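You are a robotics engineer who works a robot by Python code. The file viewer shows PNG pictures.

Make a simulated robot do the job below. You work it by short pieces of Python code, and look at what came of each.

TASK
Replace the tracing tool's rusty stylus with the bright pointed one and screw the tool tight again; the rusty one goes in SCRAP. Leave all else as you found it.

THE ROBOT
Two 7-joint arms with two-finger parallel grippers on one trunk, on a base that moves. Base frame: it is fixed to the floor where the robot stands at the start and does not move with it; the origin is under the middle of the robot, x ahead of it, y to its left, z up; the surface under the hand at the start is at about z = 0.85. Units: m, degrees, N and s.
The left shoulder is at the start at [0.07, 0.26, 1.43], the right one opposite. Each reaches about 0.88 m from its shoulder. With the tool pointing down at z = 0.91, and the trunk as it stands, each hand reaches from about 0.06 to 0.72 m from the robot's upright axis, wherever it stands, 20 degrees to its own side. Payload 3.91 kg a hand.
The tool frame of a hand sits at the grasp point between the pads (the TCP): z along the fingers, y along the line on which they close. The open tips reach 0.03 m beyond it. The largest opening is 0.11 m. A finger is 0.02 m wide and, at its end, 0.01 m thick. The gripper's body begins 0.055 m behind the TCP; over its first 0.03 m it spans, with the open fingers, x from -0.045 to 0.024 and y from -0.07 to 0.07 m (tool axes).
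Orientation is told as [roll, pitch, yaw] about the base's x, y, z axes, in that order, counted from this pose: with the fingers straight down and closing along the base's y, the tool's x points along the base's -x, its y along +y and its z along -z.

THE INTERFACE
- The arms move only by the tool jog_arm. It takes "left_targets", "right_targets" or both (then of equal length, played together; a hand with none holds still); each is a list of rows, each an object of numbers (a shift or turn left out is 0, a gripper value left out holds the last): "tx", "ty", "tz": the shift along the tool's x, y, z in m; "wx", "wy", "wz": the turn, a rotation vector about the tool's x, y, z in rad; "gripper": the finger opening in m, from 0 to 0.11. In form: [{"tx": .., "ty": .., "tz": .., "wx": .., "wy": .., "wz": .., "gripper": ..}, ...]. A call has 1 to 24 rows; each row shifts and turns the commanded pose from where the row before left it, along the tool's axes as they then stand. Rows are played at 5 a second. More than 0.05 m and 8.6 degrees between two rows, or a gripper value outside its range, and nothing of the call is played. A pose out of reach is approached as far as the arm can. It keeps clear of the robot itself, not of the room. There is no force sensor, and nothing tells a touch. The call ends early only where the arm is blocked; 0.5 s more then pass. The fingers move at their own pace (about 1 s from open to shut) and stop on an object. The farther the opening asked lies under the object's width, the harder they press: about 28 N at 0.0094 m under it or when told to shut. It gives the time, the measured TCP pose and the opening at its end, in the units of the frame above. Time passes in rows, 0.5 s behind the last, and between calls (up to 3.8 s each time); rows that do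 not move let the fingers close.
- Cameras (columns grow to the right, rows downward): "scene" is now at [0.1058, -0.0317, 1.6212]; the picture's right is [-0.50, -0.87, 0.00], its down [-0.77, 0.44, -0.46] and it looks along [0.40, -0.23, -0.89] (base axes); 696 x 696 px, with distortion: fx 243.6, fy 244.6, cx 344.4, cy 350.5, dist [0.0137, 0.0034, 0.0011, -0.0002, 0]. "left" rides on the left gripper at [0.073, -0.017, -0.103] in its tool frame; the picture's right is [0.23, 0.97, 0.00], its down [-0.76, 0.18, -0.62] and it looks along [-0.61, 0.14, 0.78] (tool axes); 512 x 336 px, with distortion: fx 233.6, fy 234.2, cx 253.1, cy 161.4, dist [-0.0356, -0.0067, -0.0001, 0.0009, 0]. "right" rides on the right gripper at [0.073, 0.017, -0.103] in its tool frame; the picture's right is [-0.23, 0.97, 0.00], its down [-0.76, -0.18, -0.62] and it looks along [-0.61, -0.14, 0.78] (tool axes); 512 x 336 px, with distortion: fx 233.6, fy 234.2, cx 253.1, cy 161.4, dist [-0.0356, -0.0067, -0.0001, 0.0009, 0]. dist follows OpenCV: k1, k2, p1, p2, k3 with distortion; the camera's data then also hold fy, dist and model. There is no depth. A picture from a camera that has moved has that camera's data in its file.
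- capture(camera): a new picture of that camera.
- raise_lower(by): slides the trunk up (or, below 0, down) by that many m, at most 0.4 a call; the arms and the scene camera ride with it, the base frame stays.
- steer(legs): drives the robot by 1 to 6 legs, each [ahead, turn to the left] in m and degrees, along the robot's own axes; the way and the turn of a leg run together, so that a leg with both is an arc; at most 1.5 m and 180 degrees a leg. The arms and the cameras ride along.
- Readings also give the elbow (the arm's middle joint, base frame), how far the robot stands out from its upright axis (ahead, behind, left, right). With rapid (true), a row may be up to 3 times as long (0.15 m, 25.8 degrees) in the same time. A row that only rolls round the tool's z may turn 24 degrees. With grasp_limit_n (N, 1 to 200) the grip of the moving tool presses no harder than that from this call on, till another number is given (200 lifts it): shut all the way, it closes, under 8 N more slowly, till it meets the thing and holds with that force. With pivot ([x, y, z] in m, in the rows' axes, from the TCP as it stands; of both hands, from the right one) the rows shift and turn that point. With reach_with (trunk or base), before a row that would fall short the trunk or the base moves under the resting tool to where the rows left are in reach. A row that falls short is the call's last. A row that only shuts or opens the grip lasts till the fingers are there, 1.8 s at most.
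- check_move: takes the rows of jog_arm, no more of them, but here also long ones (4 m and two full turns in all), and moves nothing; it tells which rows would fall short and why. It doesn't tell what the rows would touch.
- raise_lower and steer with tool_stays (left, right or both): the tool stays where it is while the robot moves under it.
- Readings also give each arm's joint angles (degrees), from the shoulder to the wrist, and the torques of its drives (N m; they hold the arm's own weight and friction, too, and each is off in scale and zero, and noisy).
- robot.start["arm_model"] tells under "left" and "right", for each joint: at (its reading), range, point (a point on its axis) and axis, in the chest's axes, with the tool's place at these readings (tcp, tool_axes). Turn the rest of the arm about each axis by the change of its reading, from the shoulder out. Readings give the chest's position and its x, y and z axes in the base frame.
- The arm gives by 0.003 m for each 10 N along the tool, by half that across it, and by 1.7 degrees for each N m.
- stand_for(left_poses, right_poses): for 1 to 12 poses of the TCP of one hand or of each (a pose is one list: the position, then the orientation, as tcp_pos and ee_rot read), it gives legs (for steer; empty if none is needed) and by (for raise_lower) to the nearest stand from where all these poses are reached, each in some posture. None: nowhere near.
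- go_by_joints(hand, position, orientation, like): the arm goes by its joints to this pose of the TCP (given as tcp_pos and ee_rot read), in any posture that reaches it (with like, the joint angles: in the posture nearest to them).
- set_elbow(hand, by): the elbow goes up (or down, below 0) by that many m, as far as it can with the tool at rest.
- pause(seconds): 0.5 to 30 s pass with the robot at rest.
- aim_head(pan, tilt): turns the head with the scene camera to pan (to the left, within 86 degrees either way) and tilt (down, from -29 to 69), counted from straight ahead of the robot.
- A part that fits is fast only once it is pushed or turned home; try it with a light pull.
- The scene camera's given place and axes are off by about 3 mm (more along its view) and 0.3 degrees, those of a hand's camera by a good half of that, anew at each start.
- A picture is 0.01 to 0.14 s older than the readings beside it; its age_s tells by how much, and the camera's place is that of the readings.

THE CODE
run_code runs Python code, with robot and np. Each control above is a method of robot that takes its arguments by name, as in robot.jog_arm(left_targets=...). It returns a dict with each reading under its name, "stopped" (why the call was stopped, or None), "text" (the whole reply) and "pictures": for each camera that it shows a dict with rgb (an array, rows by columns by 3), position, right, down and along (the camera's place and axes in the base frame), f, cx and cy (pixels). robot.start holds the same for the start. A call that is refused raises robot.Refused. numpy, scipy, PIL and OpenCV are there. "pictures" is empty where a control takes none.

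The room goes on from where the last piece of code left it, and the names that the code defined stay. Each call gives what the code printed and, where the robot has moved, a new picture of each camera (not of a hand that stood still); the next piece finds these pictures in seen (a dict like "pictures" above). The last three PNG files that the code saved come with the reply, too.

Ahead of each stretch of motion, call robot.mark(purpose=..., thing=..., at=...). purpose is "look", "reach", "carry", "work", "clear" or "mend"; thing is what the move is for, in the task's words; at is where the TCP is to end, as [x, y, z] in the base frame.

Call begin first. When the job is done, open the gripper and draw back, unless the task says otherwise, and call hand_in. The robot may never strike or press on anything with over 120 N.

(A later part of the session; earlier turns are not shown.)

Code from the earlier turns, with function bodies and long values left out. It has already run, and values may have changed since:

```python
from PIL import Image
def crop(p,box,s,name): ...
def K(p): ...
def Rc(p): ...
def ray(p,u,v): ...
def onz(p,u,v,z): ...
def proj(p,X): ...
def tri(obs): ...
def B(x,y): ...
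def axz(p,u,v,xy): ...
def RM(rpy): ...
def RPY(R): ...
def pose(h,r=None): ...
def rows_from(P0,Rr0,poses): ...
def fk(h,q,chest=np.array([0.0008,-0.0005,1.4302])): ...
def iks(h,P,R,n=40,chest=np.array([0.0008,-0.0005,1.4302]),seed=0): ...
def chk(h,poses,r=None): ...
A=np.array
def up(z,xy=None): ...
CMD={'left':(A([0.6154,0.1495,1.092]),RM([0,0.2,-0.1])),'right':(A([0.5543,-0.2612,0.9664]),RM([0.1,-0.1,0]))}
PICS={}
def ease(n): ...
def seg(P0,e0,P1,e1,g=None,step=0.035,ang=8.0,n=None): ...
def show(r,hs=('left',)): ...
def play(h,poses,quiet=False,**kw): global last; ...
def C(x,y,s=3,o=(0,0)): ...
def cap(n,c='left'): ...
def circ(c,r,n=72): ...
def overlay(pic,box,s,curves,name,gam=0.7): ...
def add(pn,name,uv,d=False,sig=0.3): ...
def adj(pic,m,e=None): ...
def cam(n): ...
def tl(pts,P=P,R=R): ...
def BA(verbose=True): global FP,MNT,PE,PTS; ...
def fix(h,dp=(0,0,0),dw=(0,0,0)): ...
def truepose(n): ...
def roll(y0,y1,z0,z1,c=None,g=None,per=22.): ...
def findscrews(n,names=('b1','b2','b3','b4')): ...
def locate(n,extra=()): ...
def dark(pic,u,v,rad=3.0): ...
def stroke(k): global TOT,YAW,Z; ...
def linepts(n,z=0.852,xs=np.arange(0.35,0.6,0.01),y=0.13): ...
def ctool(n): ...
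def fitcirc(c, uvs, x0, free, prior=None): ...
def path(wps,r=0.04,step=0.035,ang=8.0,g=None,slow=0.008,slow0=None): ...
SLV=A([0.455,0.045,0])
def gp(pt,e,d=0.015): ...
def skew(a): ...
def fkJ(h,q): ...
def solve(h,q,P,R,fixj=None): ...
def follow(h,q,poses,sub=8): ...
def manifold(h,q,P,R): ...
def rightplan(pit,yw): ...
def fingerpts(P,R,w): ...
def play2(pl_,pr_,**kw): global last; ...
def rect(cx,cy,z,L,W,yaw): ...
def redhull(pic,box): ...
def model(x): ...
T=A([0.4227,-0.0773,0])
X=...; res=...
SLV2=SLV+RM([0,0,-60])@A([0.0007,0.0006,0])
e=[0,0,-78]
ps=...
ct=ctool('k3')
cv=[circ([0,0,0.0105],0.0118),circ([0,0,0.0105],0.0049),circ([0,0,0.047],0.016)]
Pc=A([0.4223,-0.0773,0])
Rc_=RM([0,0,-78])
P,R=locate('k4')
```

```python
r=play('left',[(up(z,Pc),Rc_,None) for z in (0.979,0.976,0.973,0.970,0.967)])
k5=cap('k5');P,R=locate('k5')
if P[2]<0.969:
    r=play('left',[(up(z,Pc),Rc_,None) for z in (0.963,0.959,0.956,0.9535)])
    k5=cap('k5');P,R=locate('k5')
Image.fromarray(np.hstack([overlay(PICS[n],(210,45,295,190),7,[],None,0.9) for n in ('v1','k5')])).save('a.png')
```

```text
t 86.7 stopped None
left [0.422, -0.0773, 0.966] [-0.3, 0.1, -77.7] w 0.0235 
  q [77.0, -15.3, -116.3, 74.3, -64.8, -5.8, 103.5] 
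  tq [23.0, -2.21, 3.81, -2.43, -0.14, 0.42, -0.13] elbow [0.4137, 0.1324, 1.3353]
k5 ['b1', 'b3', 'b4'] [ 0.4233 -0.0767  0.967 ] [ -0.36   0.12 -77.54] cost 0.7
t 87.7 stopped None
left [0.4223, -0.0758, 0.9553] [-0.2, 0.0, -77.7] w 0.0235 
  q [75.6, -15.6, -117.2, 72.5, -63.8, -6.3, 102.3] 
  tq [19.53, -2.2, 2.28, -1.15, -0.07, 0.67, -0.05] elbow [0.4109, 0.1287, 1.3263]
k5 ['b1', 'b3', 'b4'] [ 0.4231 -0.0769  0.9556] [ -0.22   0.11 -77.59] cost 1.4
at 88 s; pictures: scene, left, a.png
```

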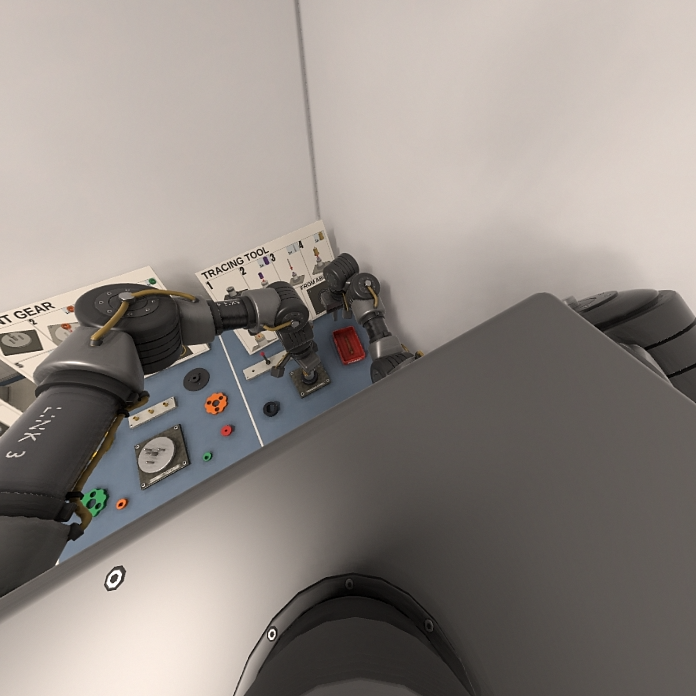

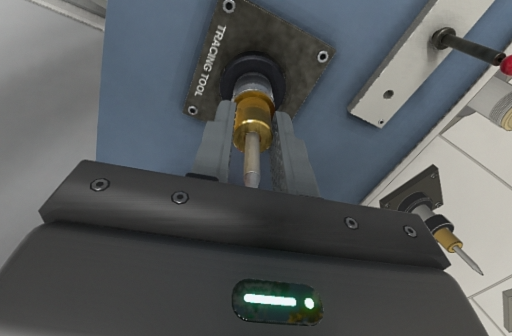

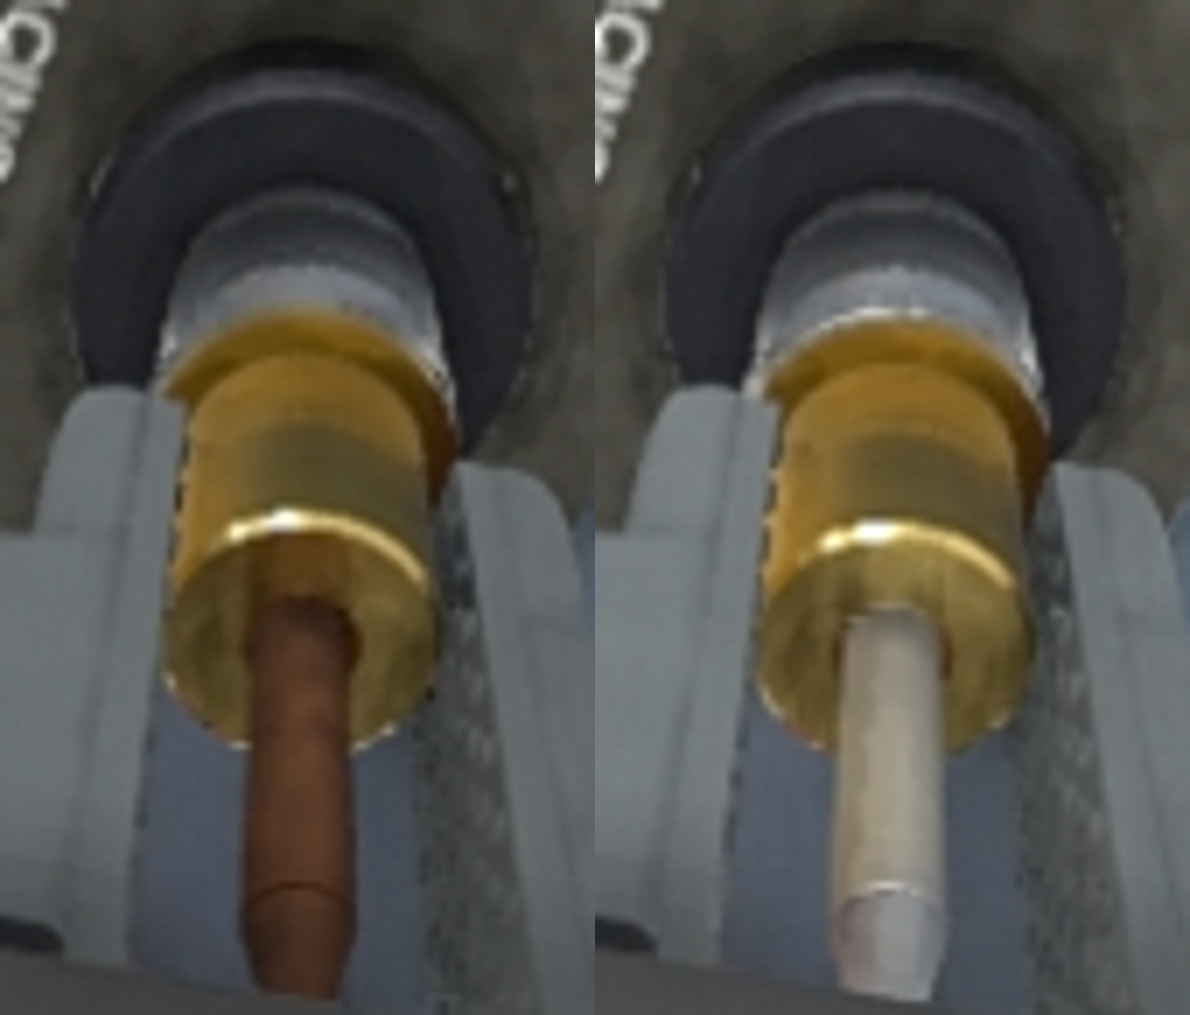

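```python
robot.mark(purpose='clear',thing="brass sleeve of the tracing tool",at=list(up(0.955,Pc)))
r=play('left',[(up(0.955,Pc),Rc_,None),(up(0.955,Pc),Rc_,0.06)])
k6=cap('k6');P,R=locate('k6')
Image.fromarray(np.hstack([overlay(PICS[n],(210,45,295,190),7,[],None,0.9) for n in ('n4','k6')])).save('a.png')
Image.fromarray(np.hstack([overlay(PICS['k1'],(115,0,225,70),7,[],None,0.5),overlay(PICS['bs2'],(0,0,110,70),7,[],None,0.5)])).save('b.png')
ct=ctool('n3');o=(180,40)
hole=[C(*q,5,o) for q in [(260,405),(290,348),(362,324),(432,348),(464,410),(438,480),(365,507),(285,475)]]
print(fitcirc(ct,hole,[0,0,0.021,0.013],[0,1,3]))
```

```text
t 88.6 stopped None
left [0.4223, -0.0788, 0.9544] [-0.3, 0.0, -77.9] w 0.0597 
  q [75.6, -15.6, -117.2, 72.4, -63.7, -6.3, 101.9] 
  tq [21.57, -2.49, 3.51, -1.99, -0.13, 0.6, -0.12] elbow [0.4109, 0.1287, 1.3263]
k6 ['b1'] [ 0.4227 -0.0768  0.9563] [ -0.29  -0.08 -77.84] cost 3.2
(array([ 0.0029, -0.0009,  0.021 ,  0.0128]), array([-0.08,  0.17,  0.01, -0.01, -0.22,  0.21,  0.03, -0.12]))
at 89 s; pictures: scene, left, a.png, b.png
```

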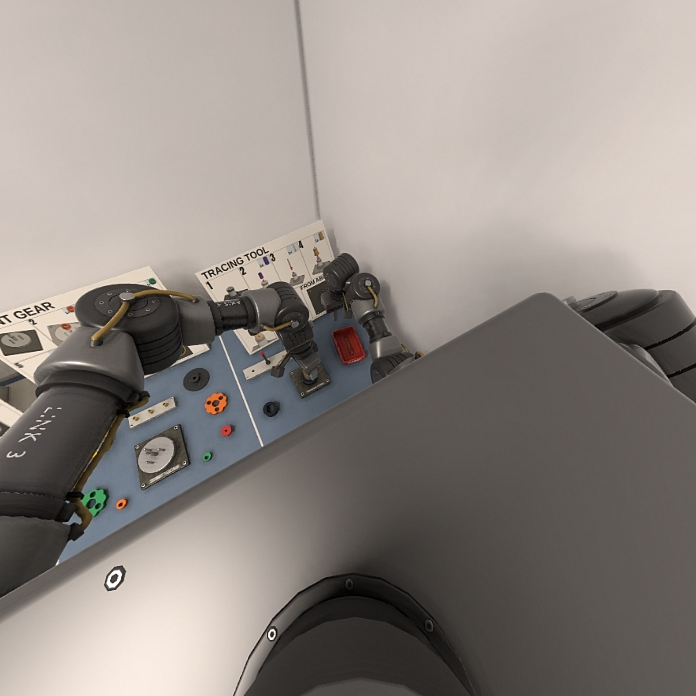

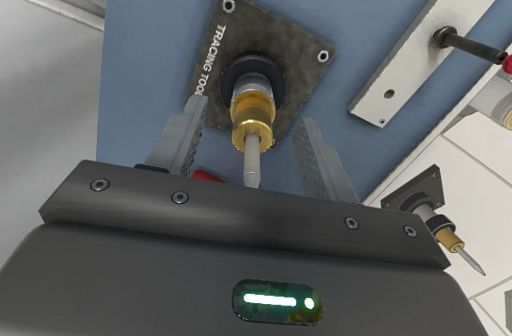

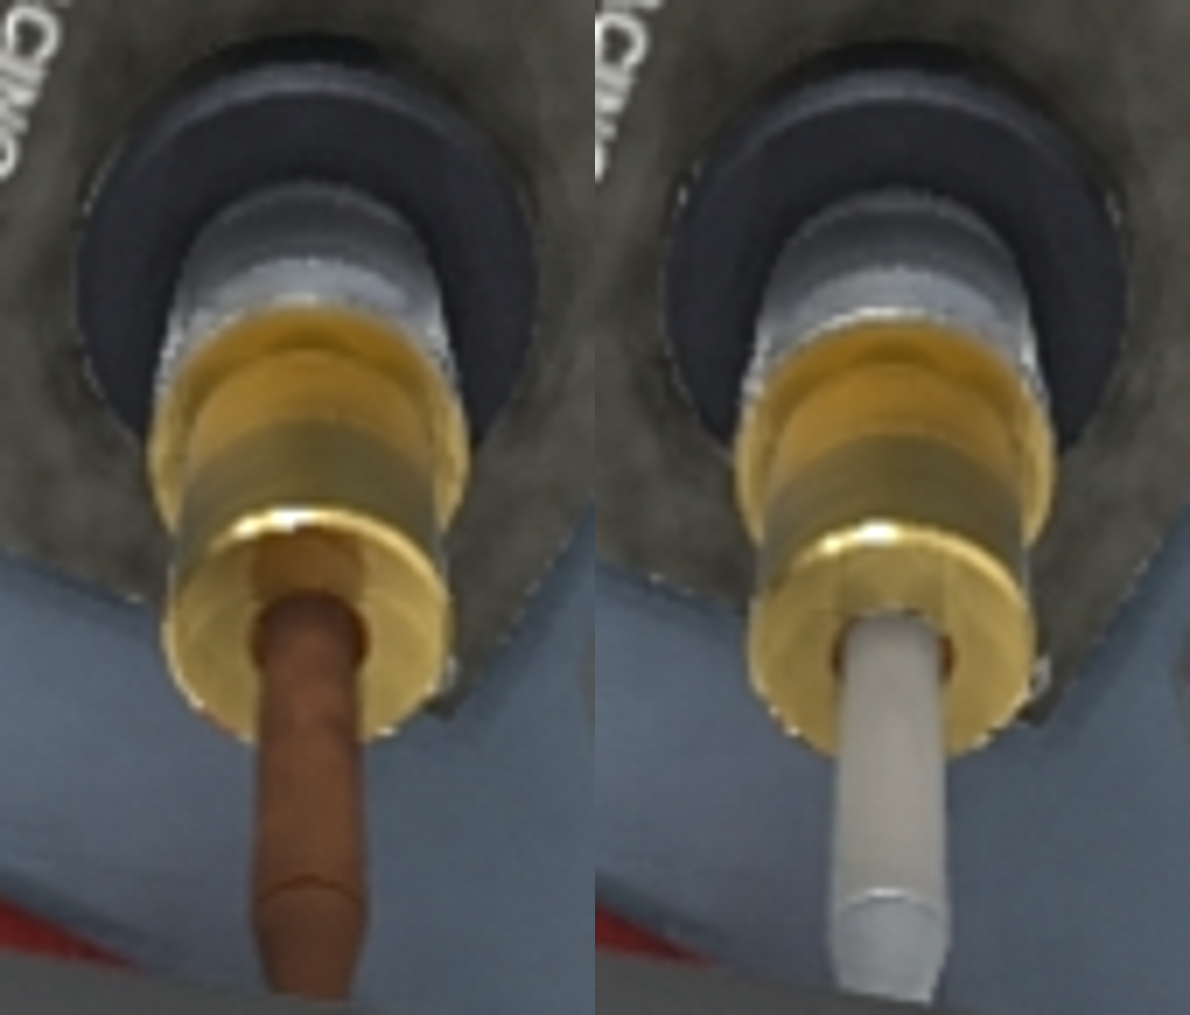

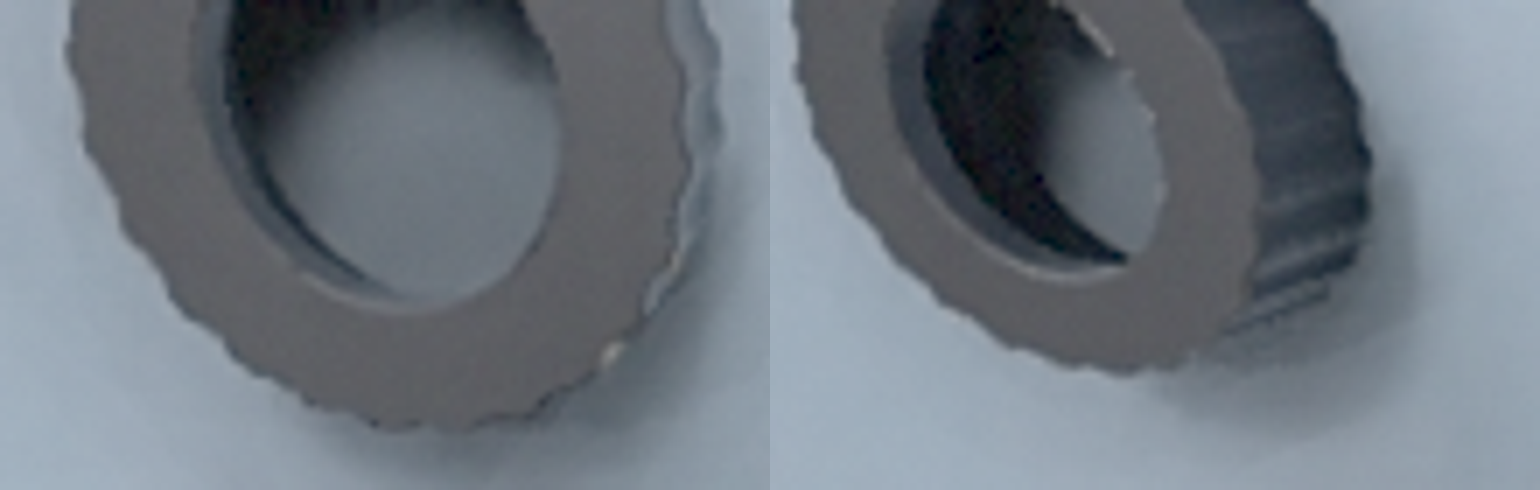

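```python
hole=[C(*q,7,(115,0)) for q in [(190,60),(215,170),(300,280),(410,316),(510,275),(560,160),(545,50)]]
print(fitcirc(cam('k1'),hole,[0.387,0.0757,0.8677,0.013],[0,1,3]))
hole=[C(q[0]-770,q[1],7,(0,0)) for q in [(885,50),(915,170),(1000,258),(1085,284),(1145,250),(1167,180),(1140,85),(1075,12)]]
print(fitcirc(cam('bs2'),hole,[0.387,0.0757,0.8677,0.013],[0,1,3]))
NUT2=A([0.387,0.0757,0])
ps=path([(CMD['left'][0],[0,0,-78]),(up(0.96,T+[-0.011,0.055,0]),[0,0,-76]),(up(0.935,NUT2),[0,0,-38]),(up(0.8874,NUT2),[0,0,-30])],r=0.03,slow=0.006,slow0=0.01,g=0.064)
print(len(ps),chk('left',ps));print(A([np.r_[q[0],RPY(q[1])[2]] for q in ps]))
robot.mark(purpose='reach',thing="tracing tool's nut",at=list(up(0.8874,NUT2)))
r=play('left',ps)
m1=cap('m1')
cv=[circ([0,0,0.0197],0.013),circ([0,0,0.0197],0.0215),circ([0,0,0.0395],0.0215)]
overlay(ctool('m1'),(190,65,320,175),8,cv,'a.png',0.6);
```

```text
(array([0.3885, 0.0751, 0.8677, 0.0129]), array([ 0.03, -0.16,  0.15,  0.05, -0.08, -0.1 ,  0.12]))
(array([0.3888, 0.076 , 0.8677, 0.013 ]), array([-0.08, -0.06,  0.15,  0.18, -0.33, -0.09,  0.27, -0.04]))
11 every row is in reach
[[  0.4205  -0.0682   0.9558 -77.6693]
 [  0.4174  -0.0518   0.9573 -77.0739]
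 [  0.4113  -0.0224   0.9575 -73.4827]
 [  0.4053   0.0031   0.9535 -66.0972]
 [  0.4004   0.0224   0.9486 -58.6575]
 [  0.3956   0.0416   0.9437 -51.2179]
 [  0.391    0.0599   0.937  -43.7782]
 [  0.3876   0.0734   0.9203 -36.3403]
 [  0.387    0.0757   0.903  -32.6258]
 [  0.387    0.0757   0.893  -30.9378]
 [  0.387    0.0757   0.8874 -30.    ]]
t 91.1 stopped None
left [0.3854, 0.0773, 0.8878] [-0.1, 0.2, -30.0] w 0.0638 
  q [65.6, 8.2, -115.1, 91.1, -61.6, -24.5, 142.1] 
  tq [20.63, -1.53, 3.38, 0.59, 0.07, 0.41, -0.22] elbow [0.411, 0.2858, 1.2605]
at 91 s; pictures: scene, left, a.png
```

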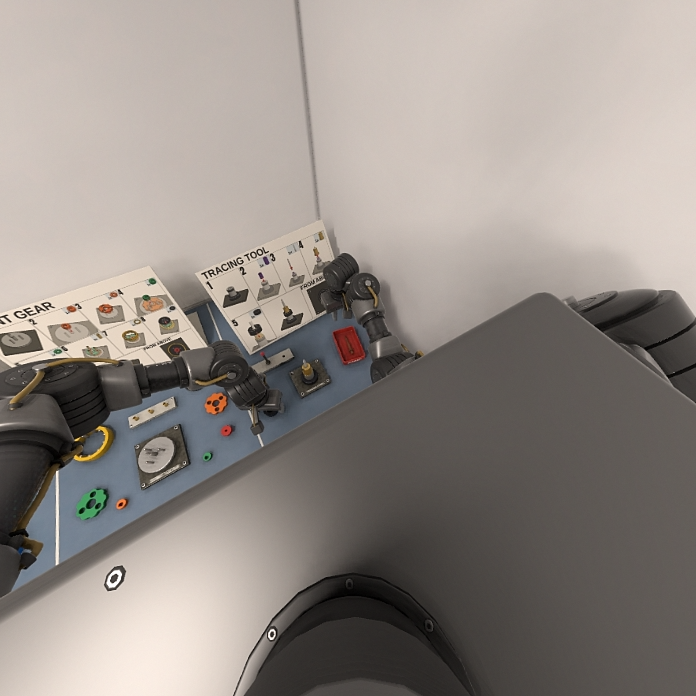

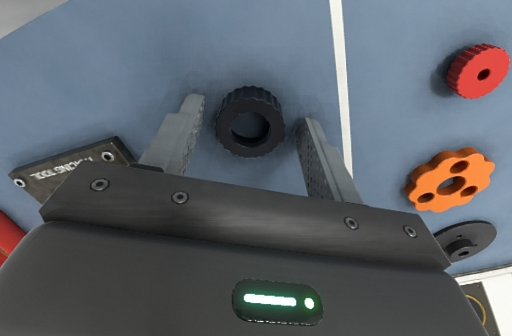

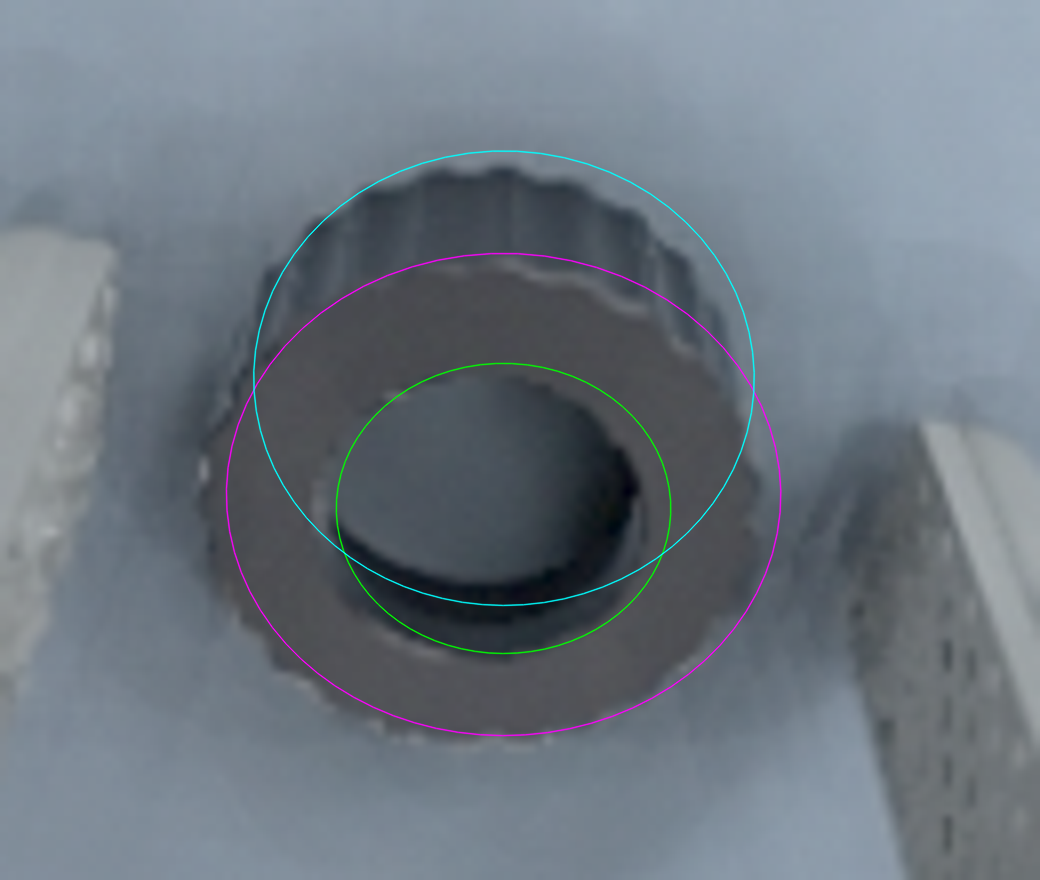

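```python
ct=ctool('m1');o=(190,65)
hole=[C(*q,8,o) for q in [(316,510),(365,415),(485,372),(600,410),(650,515),(610,615),(485,661),(365,620)]]
x,res=fitcirc(ct,hole,[0,0,0.0197,0.013],[0,1,3]);print(x,res)
Pc,Rc_=CMD['left'];Pc=Pc+Rc_@A([x[0],x[1],0])
r=play('left',[(Pc,Rc_,0.052),(Pc,Rc_,0.0)])
m2=cap('m2')
robot.mark(purpose='carry',thing="tracing tool's nut",at=list(up(0.9435)))
e=[0,0,-30]
ps=path([(Pc,e),(up(1.055,Pc),e),(up(1.058,T+[-0.005,0.025,0]),e),(up(1.045),e)],r=[0.08,0.015],slow=0.005,slow0=0.007)
print(len(ps),chk('left',ps));print(A([q[0] for q in ps]))
r=play('left',ps)
m3=cap('m3');P,R=locate('m3');print(R.T@(up(0.9955)-P))
Image.fromarray(np.hstack([overlay(ctool(n),(200,40,310,170),7,cv,None,0.6) for n in ('n1','m3')])).save('a.png')
```

```text
[-0.0011 -0.0013  0.0197  0.0131] [ 0.01 -0.08 -0.03  0.16 -0.15  0.09 -0.1   0.1 ]
t 92.3 stopped None
left [0.3868, 0.0734, 0.8875] [-0.1, 0.2, -30.1] w 0.0427 
  q [65.5, 7.9, -115.0, 90.7, -61.8, -24.4, 142.0] 
  tq [20.67, -0.78, 2.65, 0.31, -0.17, 0.45, -0.08] elbow [0.4097, 0.283, 1.2599]
13 every row is in reach
[[ 0.3873  0.074   0.8941]
 [ 0.3873  0.074   0.9062]
 [ 0.3873  0.074   0.928 ]
 [ 0.3873  0.074   0.9616]
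 [ 0.3876  0.0729  0.9951]
 [ 0.3899  0.0635  1.0271]
 [ 0.3954  0.0403  1.0499]
 [ 0.4031  0.0085  1.0566]
 [ 0.4109 -0.0241  1.0573]
 [ 0.4173 -0.0513  1.0563]
 [ 0.4204 -0.0656  1.0511]
 [ 0.4219 -0.0731  1.0472]
 [ 0.4227 -0.0773  1.045 ]]
t 95.3 stopped None
left [0.4218, -0.0779, 1.047] [0.1, 0.1, -30.1] w 0.0427 
  q [85.9, -13.6, -110.4, 84.4, -70.3, -1.9, 158.2] 
  tq [22.68, 0.61, 4.32, -2.59, -0.04, 0.43, -0.12] elbow [0.4273, 0.1428, 1.3909]
m3 ['b1', 'b3', 'b4'] [ 0.4225 -0.0767  1.0458] [ -0.04   0.2  -30.06] cost 0.8
[-0.0006 -0.0004  0.0503]
at 95 s; pictures: scene, left, a.png
```

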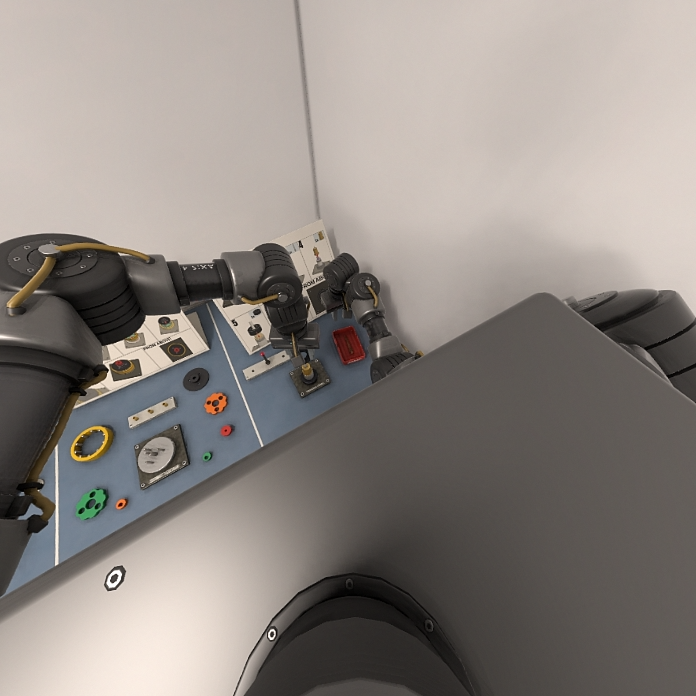

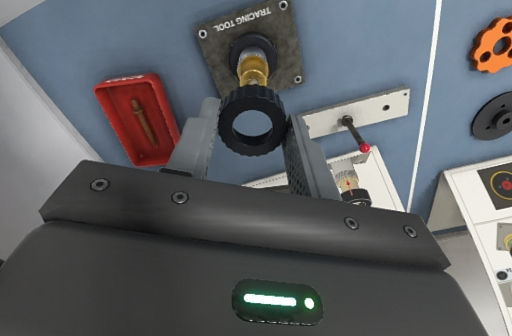

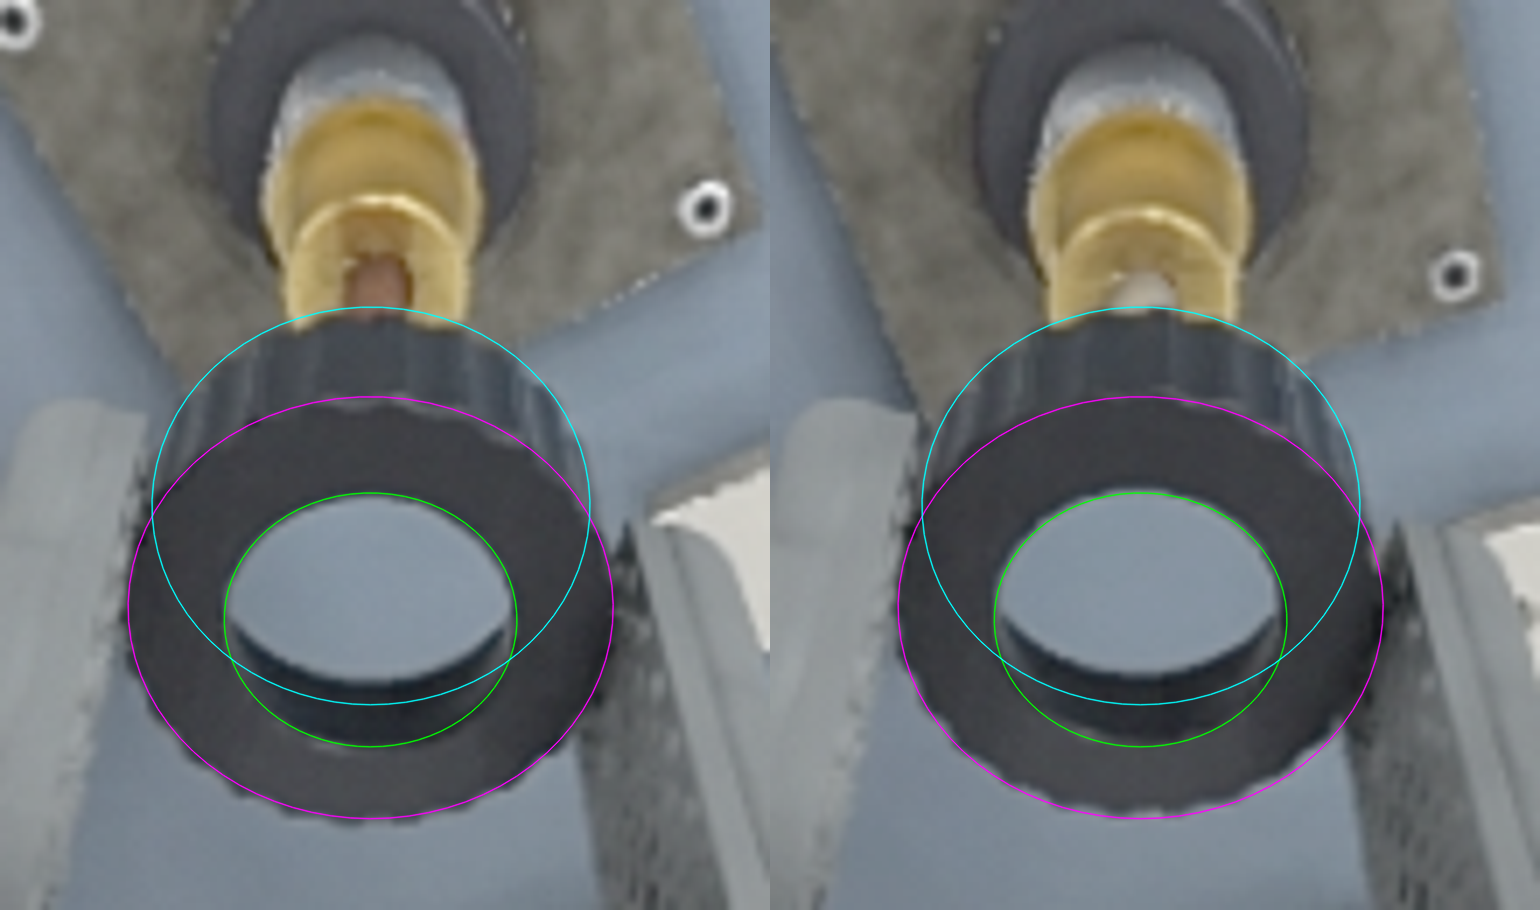

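```python
Pc=A([0.4229,-0.0778,0])
zs=[1.038,1.027,1.012,0.998,0.987,0.979,0.975];ys=[-29,-27,-23,-19,-16,-14,-14]
ps=[(up(z,Pc),RM([0,0,y]),None) for z,y in zip(zs,ys)];print(chk('left',ps))
r=play('left',ps);YAW=-14
m4=cap('m4');P,R=locate('m4');print(R.T@(up(0.945)-P))
overlay(ctool('m4'),(200,50,310,190),7,[],'a.png',0.6);
```

```text
every row is in reach
t 97.0 stopped None
left [0.4232, -0.0775, 0.9759] [-0.2, 0.3, -13.9] w 0.0427 
  q [75.8, -14.1, -111.6, 74.7, -69.0, -8.4, 165.9] 
  tq [21.55, -2.72, 4.37, -0.68, -0.05, 0.55, -0.14] elbow [0.4157, 0.1395, 1.3278]
m4 ['b3', 'b4'] [ 0.4239 -0.0761  0.9753] [ -0.03   0.27 -13.81] cost 1.2
[ 0.0007 -0.0014  0.0303]
at 97 s; pictures: scene, left, a.png
```

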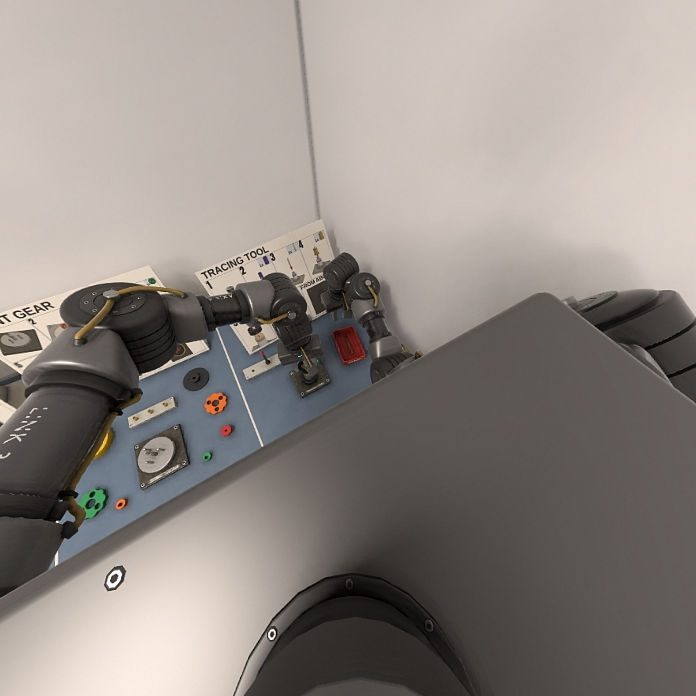

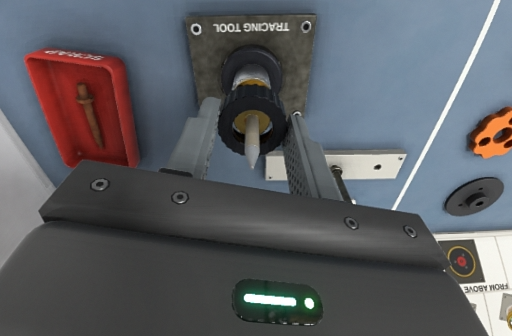

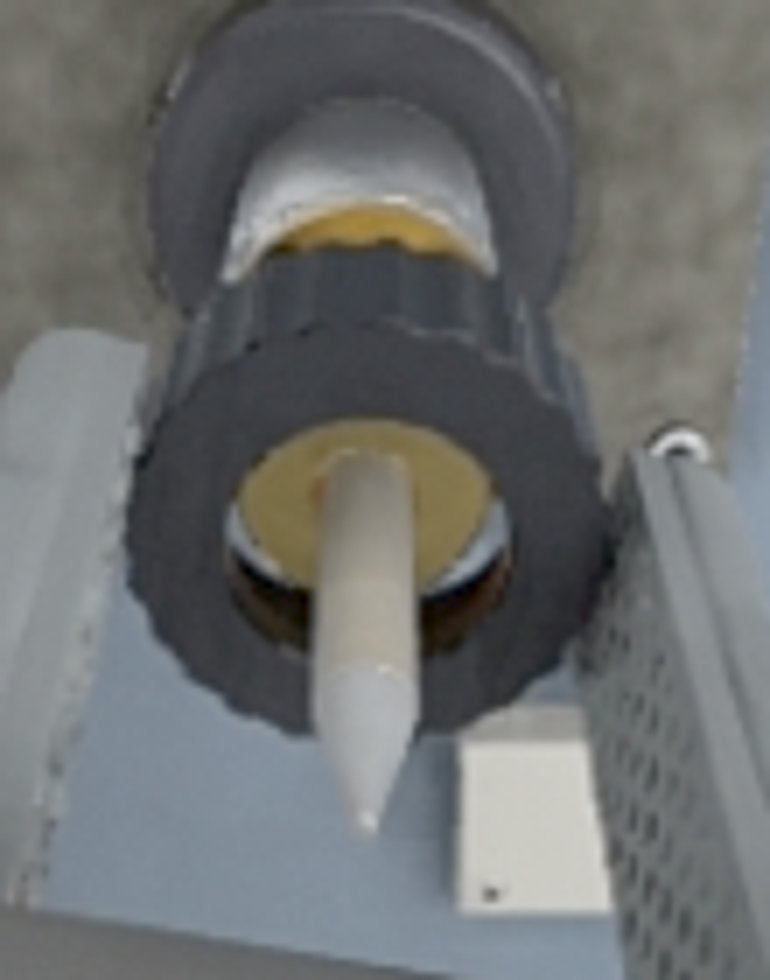

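```python
Pc=Pc+RM([0,0,YAW])@A([0.0002,-0.0006,0]);print(Pc)
r=play('left',[(up(z,Pc),RM([0,0,YAW]),None) for z in (0.972,0.968,0.964,0.959,0.954,0.950,0.947,0.9445,0.9425)]);Z=0.9425
m5=cap('m5');P,R=locate('m5');print(R.T@(up(0.92)-P))
Image.fromarray(np.hstack([overlay(PICS[g],(180,40,330,190),5,[],None,0.55) for g in ('s4b','m5')])).save('a.png')
```

```text
[ 0.4226 -0.0783  0.    ]
t 99.2 stopped None
left [0.4226, -0.0766, 0.9439] [-0.2, 0.2, -14.0] w 0.0428 
  q [70.0, -14.3, -110.2, 68.4, -69.0, -12.4, 159.8] 
  tq [20.22, -4.59, 3.15, -0.93, 0.02, 0.61, -0.16] elbow [0.4066, 0.137, 1.2985]
m5 ['b3', 'b4'] [ 0.4231 -0.0768  0.9439] [ -0.14   0.26 -13.9 ] cost 2.0
[ 0.0002 -0.0005  0.0239]
at 99 s; pictures: scene, left, a.png
```

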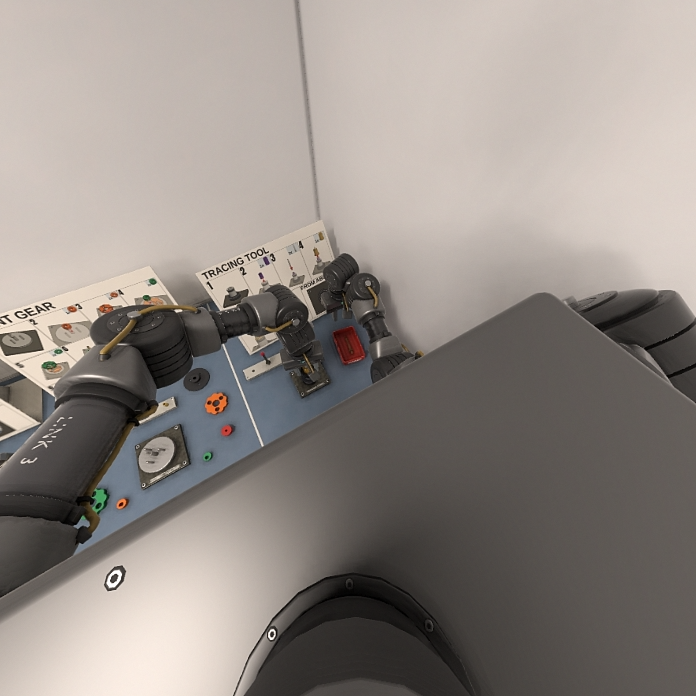

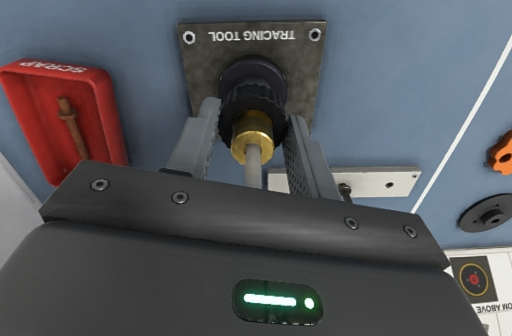

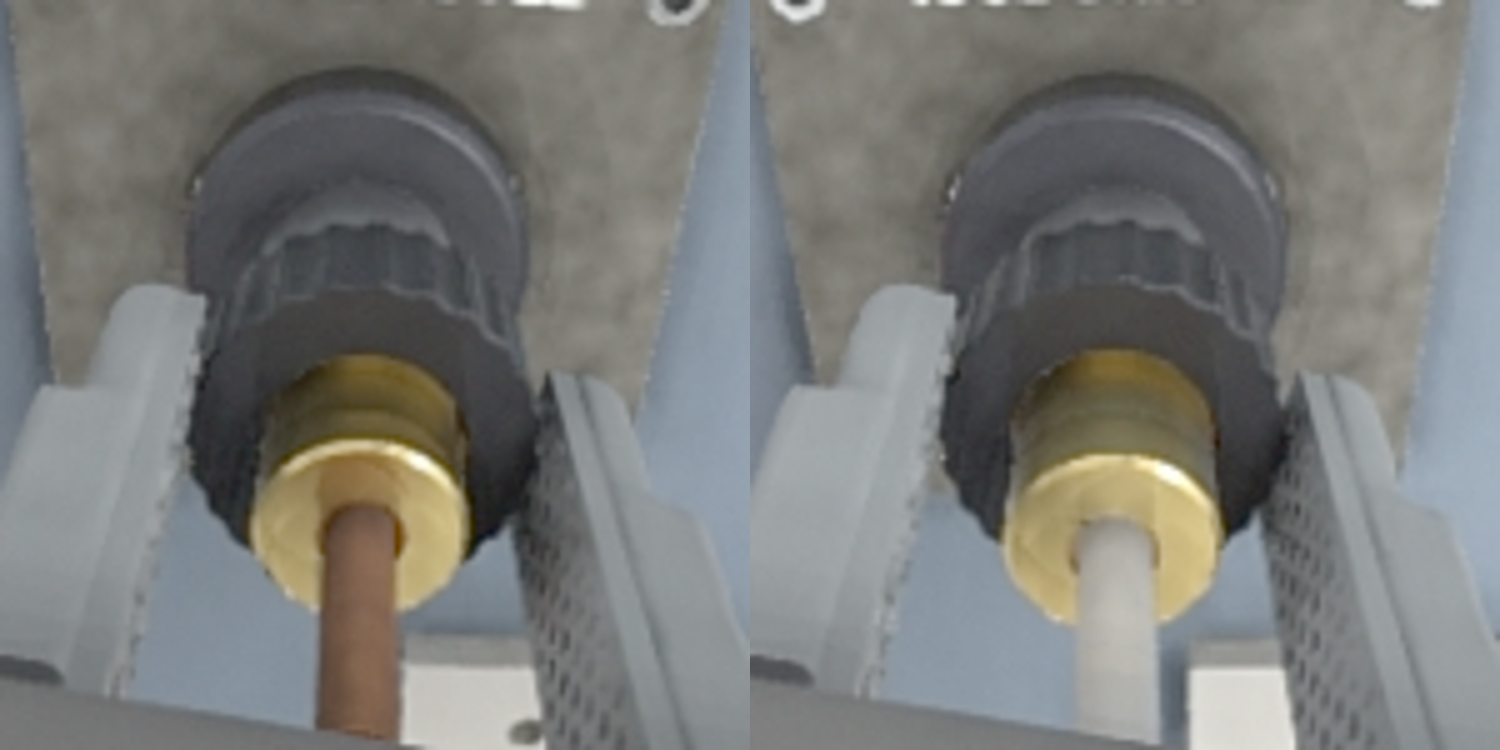

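```python
Pc=A([0.4225,-0.078,0])
robot.mark(purpose='work',thing="tracing tool's nut (screw tight)",at=list(up(0.941,Pc)))
ps=roll(YAW,-320,Z,0.9408,Pc,per=20);print(len(ps),chk('left',ps))
r=play('left',ps);YAW=-320;Z=0.9408;TIGHT=306
t1=cap('t1');P,R=locate('t1')
Image.fromarray(np.hstack([overlay(PICS[g],(180,40,330,190),5,[],None,0.55) for g in ('g7','t1')])).save('a.png')
```

```text
17 every row is in reach
t 103.0 stopped None
left [0.4225, -0.0775, 0.943] [-0.2, 0.2, 39.9] w 0.0428 
  q [74.8, -16.4, -119.5, 70.6, -61.5, -5.7, -140.7] 
  tq [19.18, -2.63, 2.43, -1.36, 0.09, 0.44, -0.23] elbow [0.4069, 0.1274, 1.3215]
t1 ['b2', 'b3', 'b4'] [ 0.4231 -0.0775  0.943 ] [-0.02  0.17 40.32] cost 20.2
at 103 s; pictures: scene, left, a.png
```

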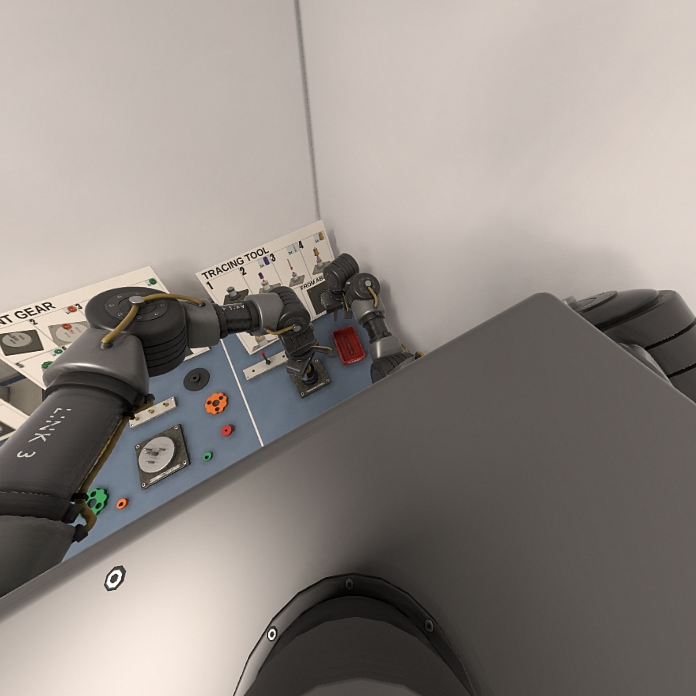

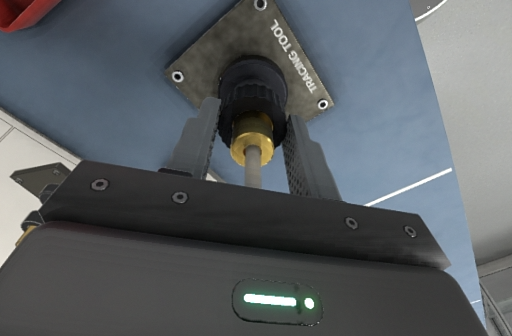

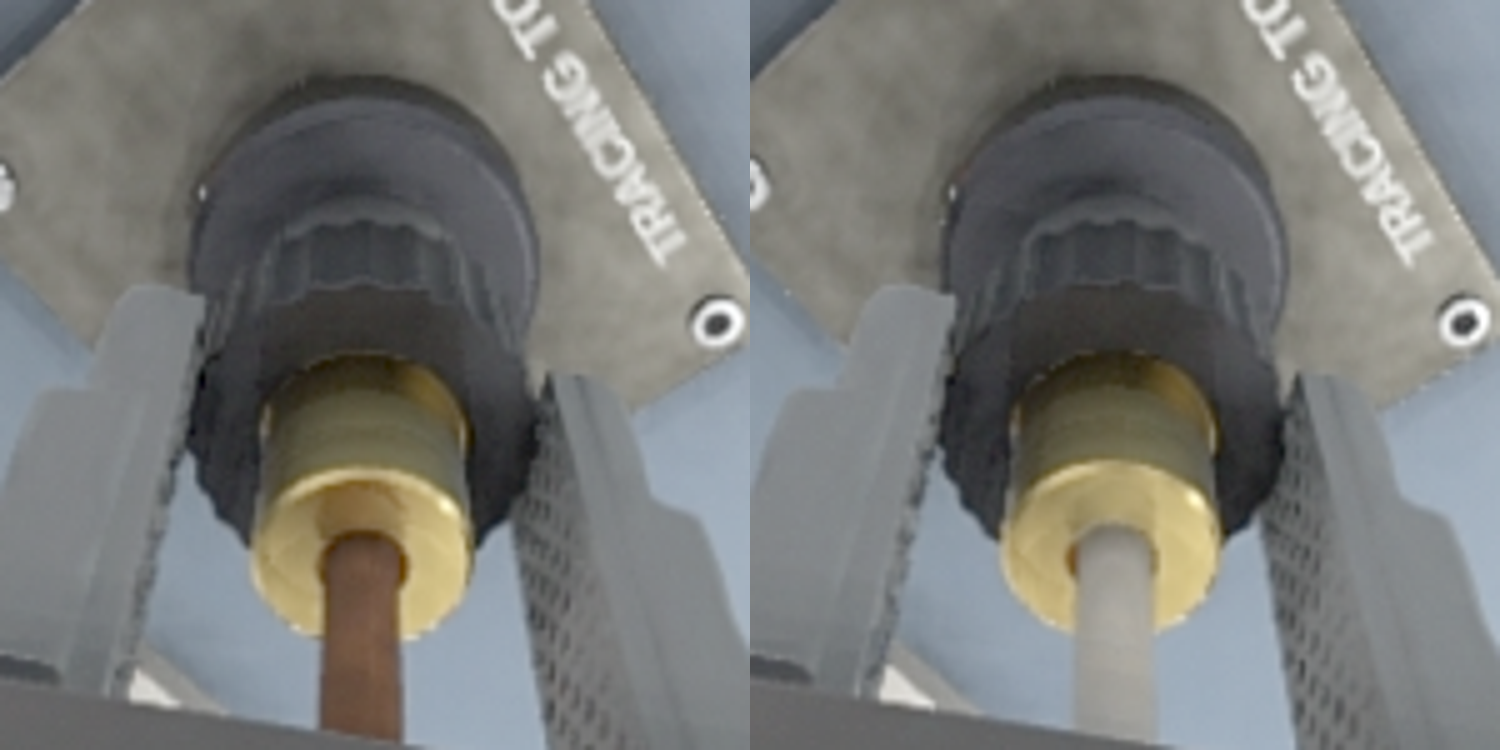

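```python
def regrip(z=0.9425,y=-14):
    global YAW,Z
    ps=[(up(Z+0.001,Pc),RM([0,0,YAW]),0.054)]+roll(YAW,y,Z+0.001,z,Pc)+[(up(z,Pc),RM([0,0,y]),0.0)]
    r=play('left',ps);YAW=y;Z=z;return r
r=regrip();t2a=cap('t2a')
if not r['stopped']:
    r=play('left',roll(YAW,-320,Z,0.9408,Pc));YAW=-320;Z=0.9408;TIGHT+=306
t2=cap('t2b');locate('t2a');locate('t2b')
Image.fromarray(np.hstack([overlay(PICS[g],(180,40,330,190),5,[],None,0.55) for g in ('t2a','t2b')])).save('a.png')
```

```text
t 107.4 stopped None
left [0.4219, -0.0772, 0.9424] [0.1, 0.1, -13.9] w 0.0432 
  q [63.8, -12.8, -98.8, 65.0, -76.5, -21.9, 153.3] 
  tq [21.74, -6.22, 2.77, -0.26, 0.0, 0.37, -0.14] elbow [0.391, 0.1466, 1.2675]
t 110.9 stopped None
left [0.4232, -0.0766, 0.9406] [0.1, -0.1, 39.9] w 0.0432 
  q [74.8, -16.7, -120.2, 70.4, -61.3, -5.5, -140.4] 
  tq [20.9, -3.74, 2.55, -0.75, -0.3, 0.79, -0.17] elbow [0.4089, 0.1282, 1.3242]
t2a ['b3', 'b4'] [ 0.4234 -0.0771  0.9421] [  0.04   0.09 -13.85] cost 0.6
t2b ['b2', 'b4'] [ 0.4229 -0.0769  0.9413] [ 0.08 -0.05 40.04] cost 0.6
at 111 s; pictures: scene, a.png
```

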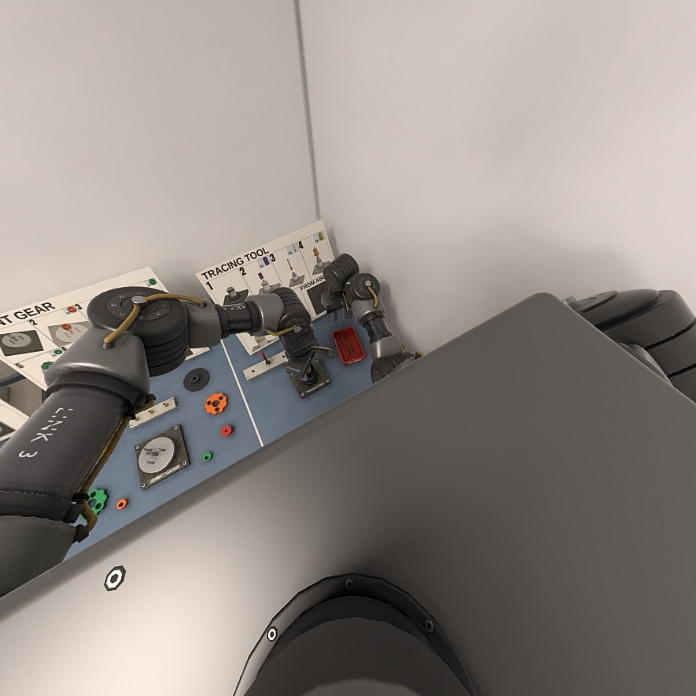

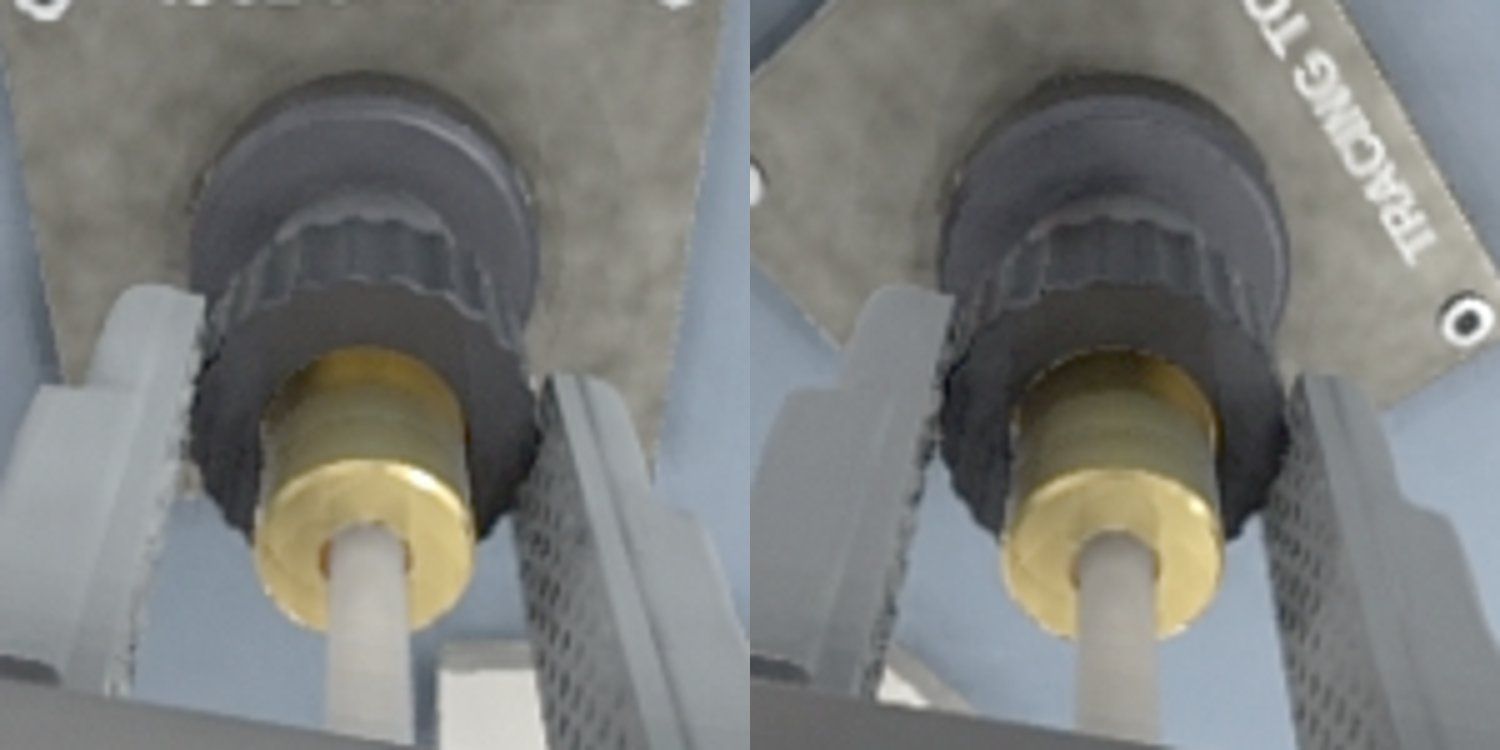

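```python
r=regrip();t3a=cap('t3a')
if not r['stopped']:
    r=play('left',roll(YAW,-320,Z,0.941,Pc));YAW=-320;Z=0.941;TIGHT+=306
t3=cap('t3b');locate('t3a');locate('t3b')
Image.fromarray(np.hstack([overlay(PICS[g],(180,40,330,190),5,[],None,0.55) for g in ('t3a','t3b')])).save('a.png')
if not r['stopped'] and abs(r['left_joint torques'][6])<0.4:
    r=regrip(0.942);t4a=cap('t4a');locate('t4a')
    Image.fromarray(np.hstack([overlay(PICS[g],(180,40,330,190),5,[],None,0.55) for g in ('g1','t4a')])).save('b.png')
```

```text
t 115.8 stopped None
left [0.4227, -0.0767, 0.9407] [0.0, 0.2, -13.9] w 0.0429 
  q [62.8, -12.6, -96.8, 64.7, -77.8, -23.4, 152.5] 
  tq [22.88, -7.53, 4.11, -1.04, -0.13, 0.31, 0.02] elbow [0.3909, 0.1461, 1.2601]
t 119.2 stopped None
left [0.4228, -0.0769, 0.9406] [-0.1, 0.0, 40.0] w 0.0428 
  q [73.6, -16.0, -118.0, 70.1, -62.8, -7.3, -141.8] 
  tq [20.5, -1.32, 2.19, -1.9, -0.62, 0.7, -0.21] elbow [0.4084, 0.1293, 1.3152]
t3a ['b3', 'b4'] [ 0.4228 -0.0769  0.9411] [  0.07   0.24 -13.75] cost 0.6
t3b ['b2', 'b4'] [ 0.4223 -0.077   0.9413] [-0.26  0.01 40.18] cost 0.6
t 123.7 stopped None
left [0.4225, -0.0776, 0.9413] [0.1, 0.0, -13.9] w 0.0421 
  q [63.0, -12.5, -97.1, 65.2, -77.6, -23.5, 152.9] 
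  tq [20.62, -5.27, 2.34, 0.71, -0.36, 0.83, -0.15] elbow [0.3928, 0.1488, 1.2601]
t4a ['b3', 'b4'] [ 0.4233 -0.077   0.9416] [  0.02   0.05 -13.82] cost 0.1
at 124 s; pictures: scene, left, a.png, b.png
```

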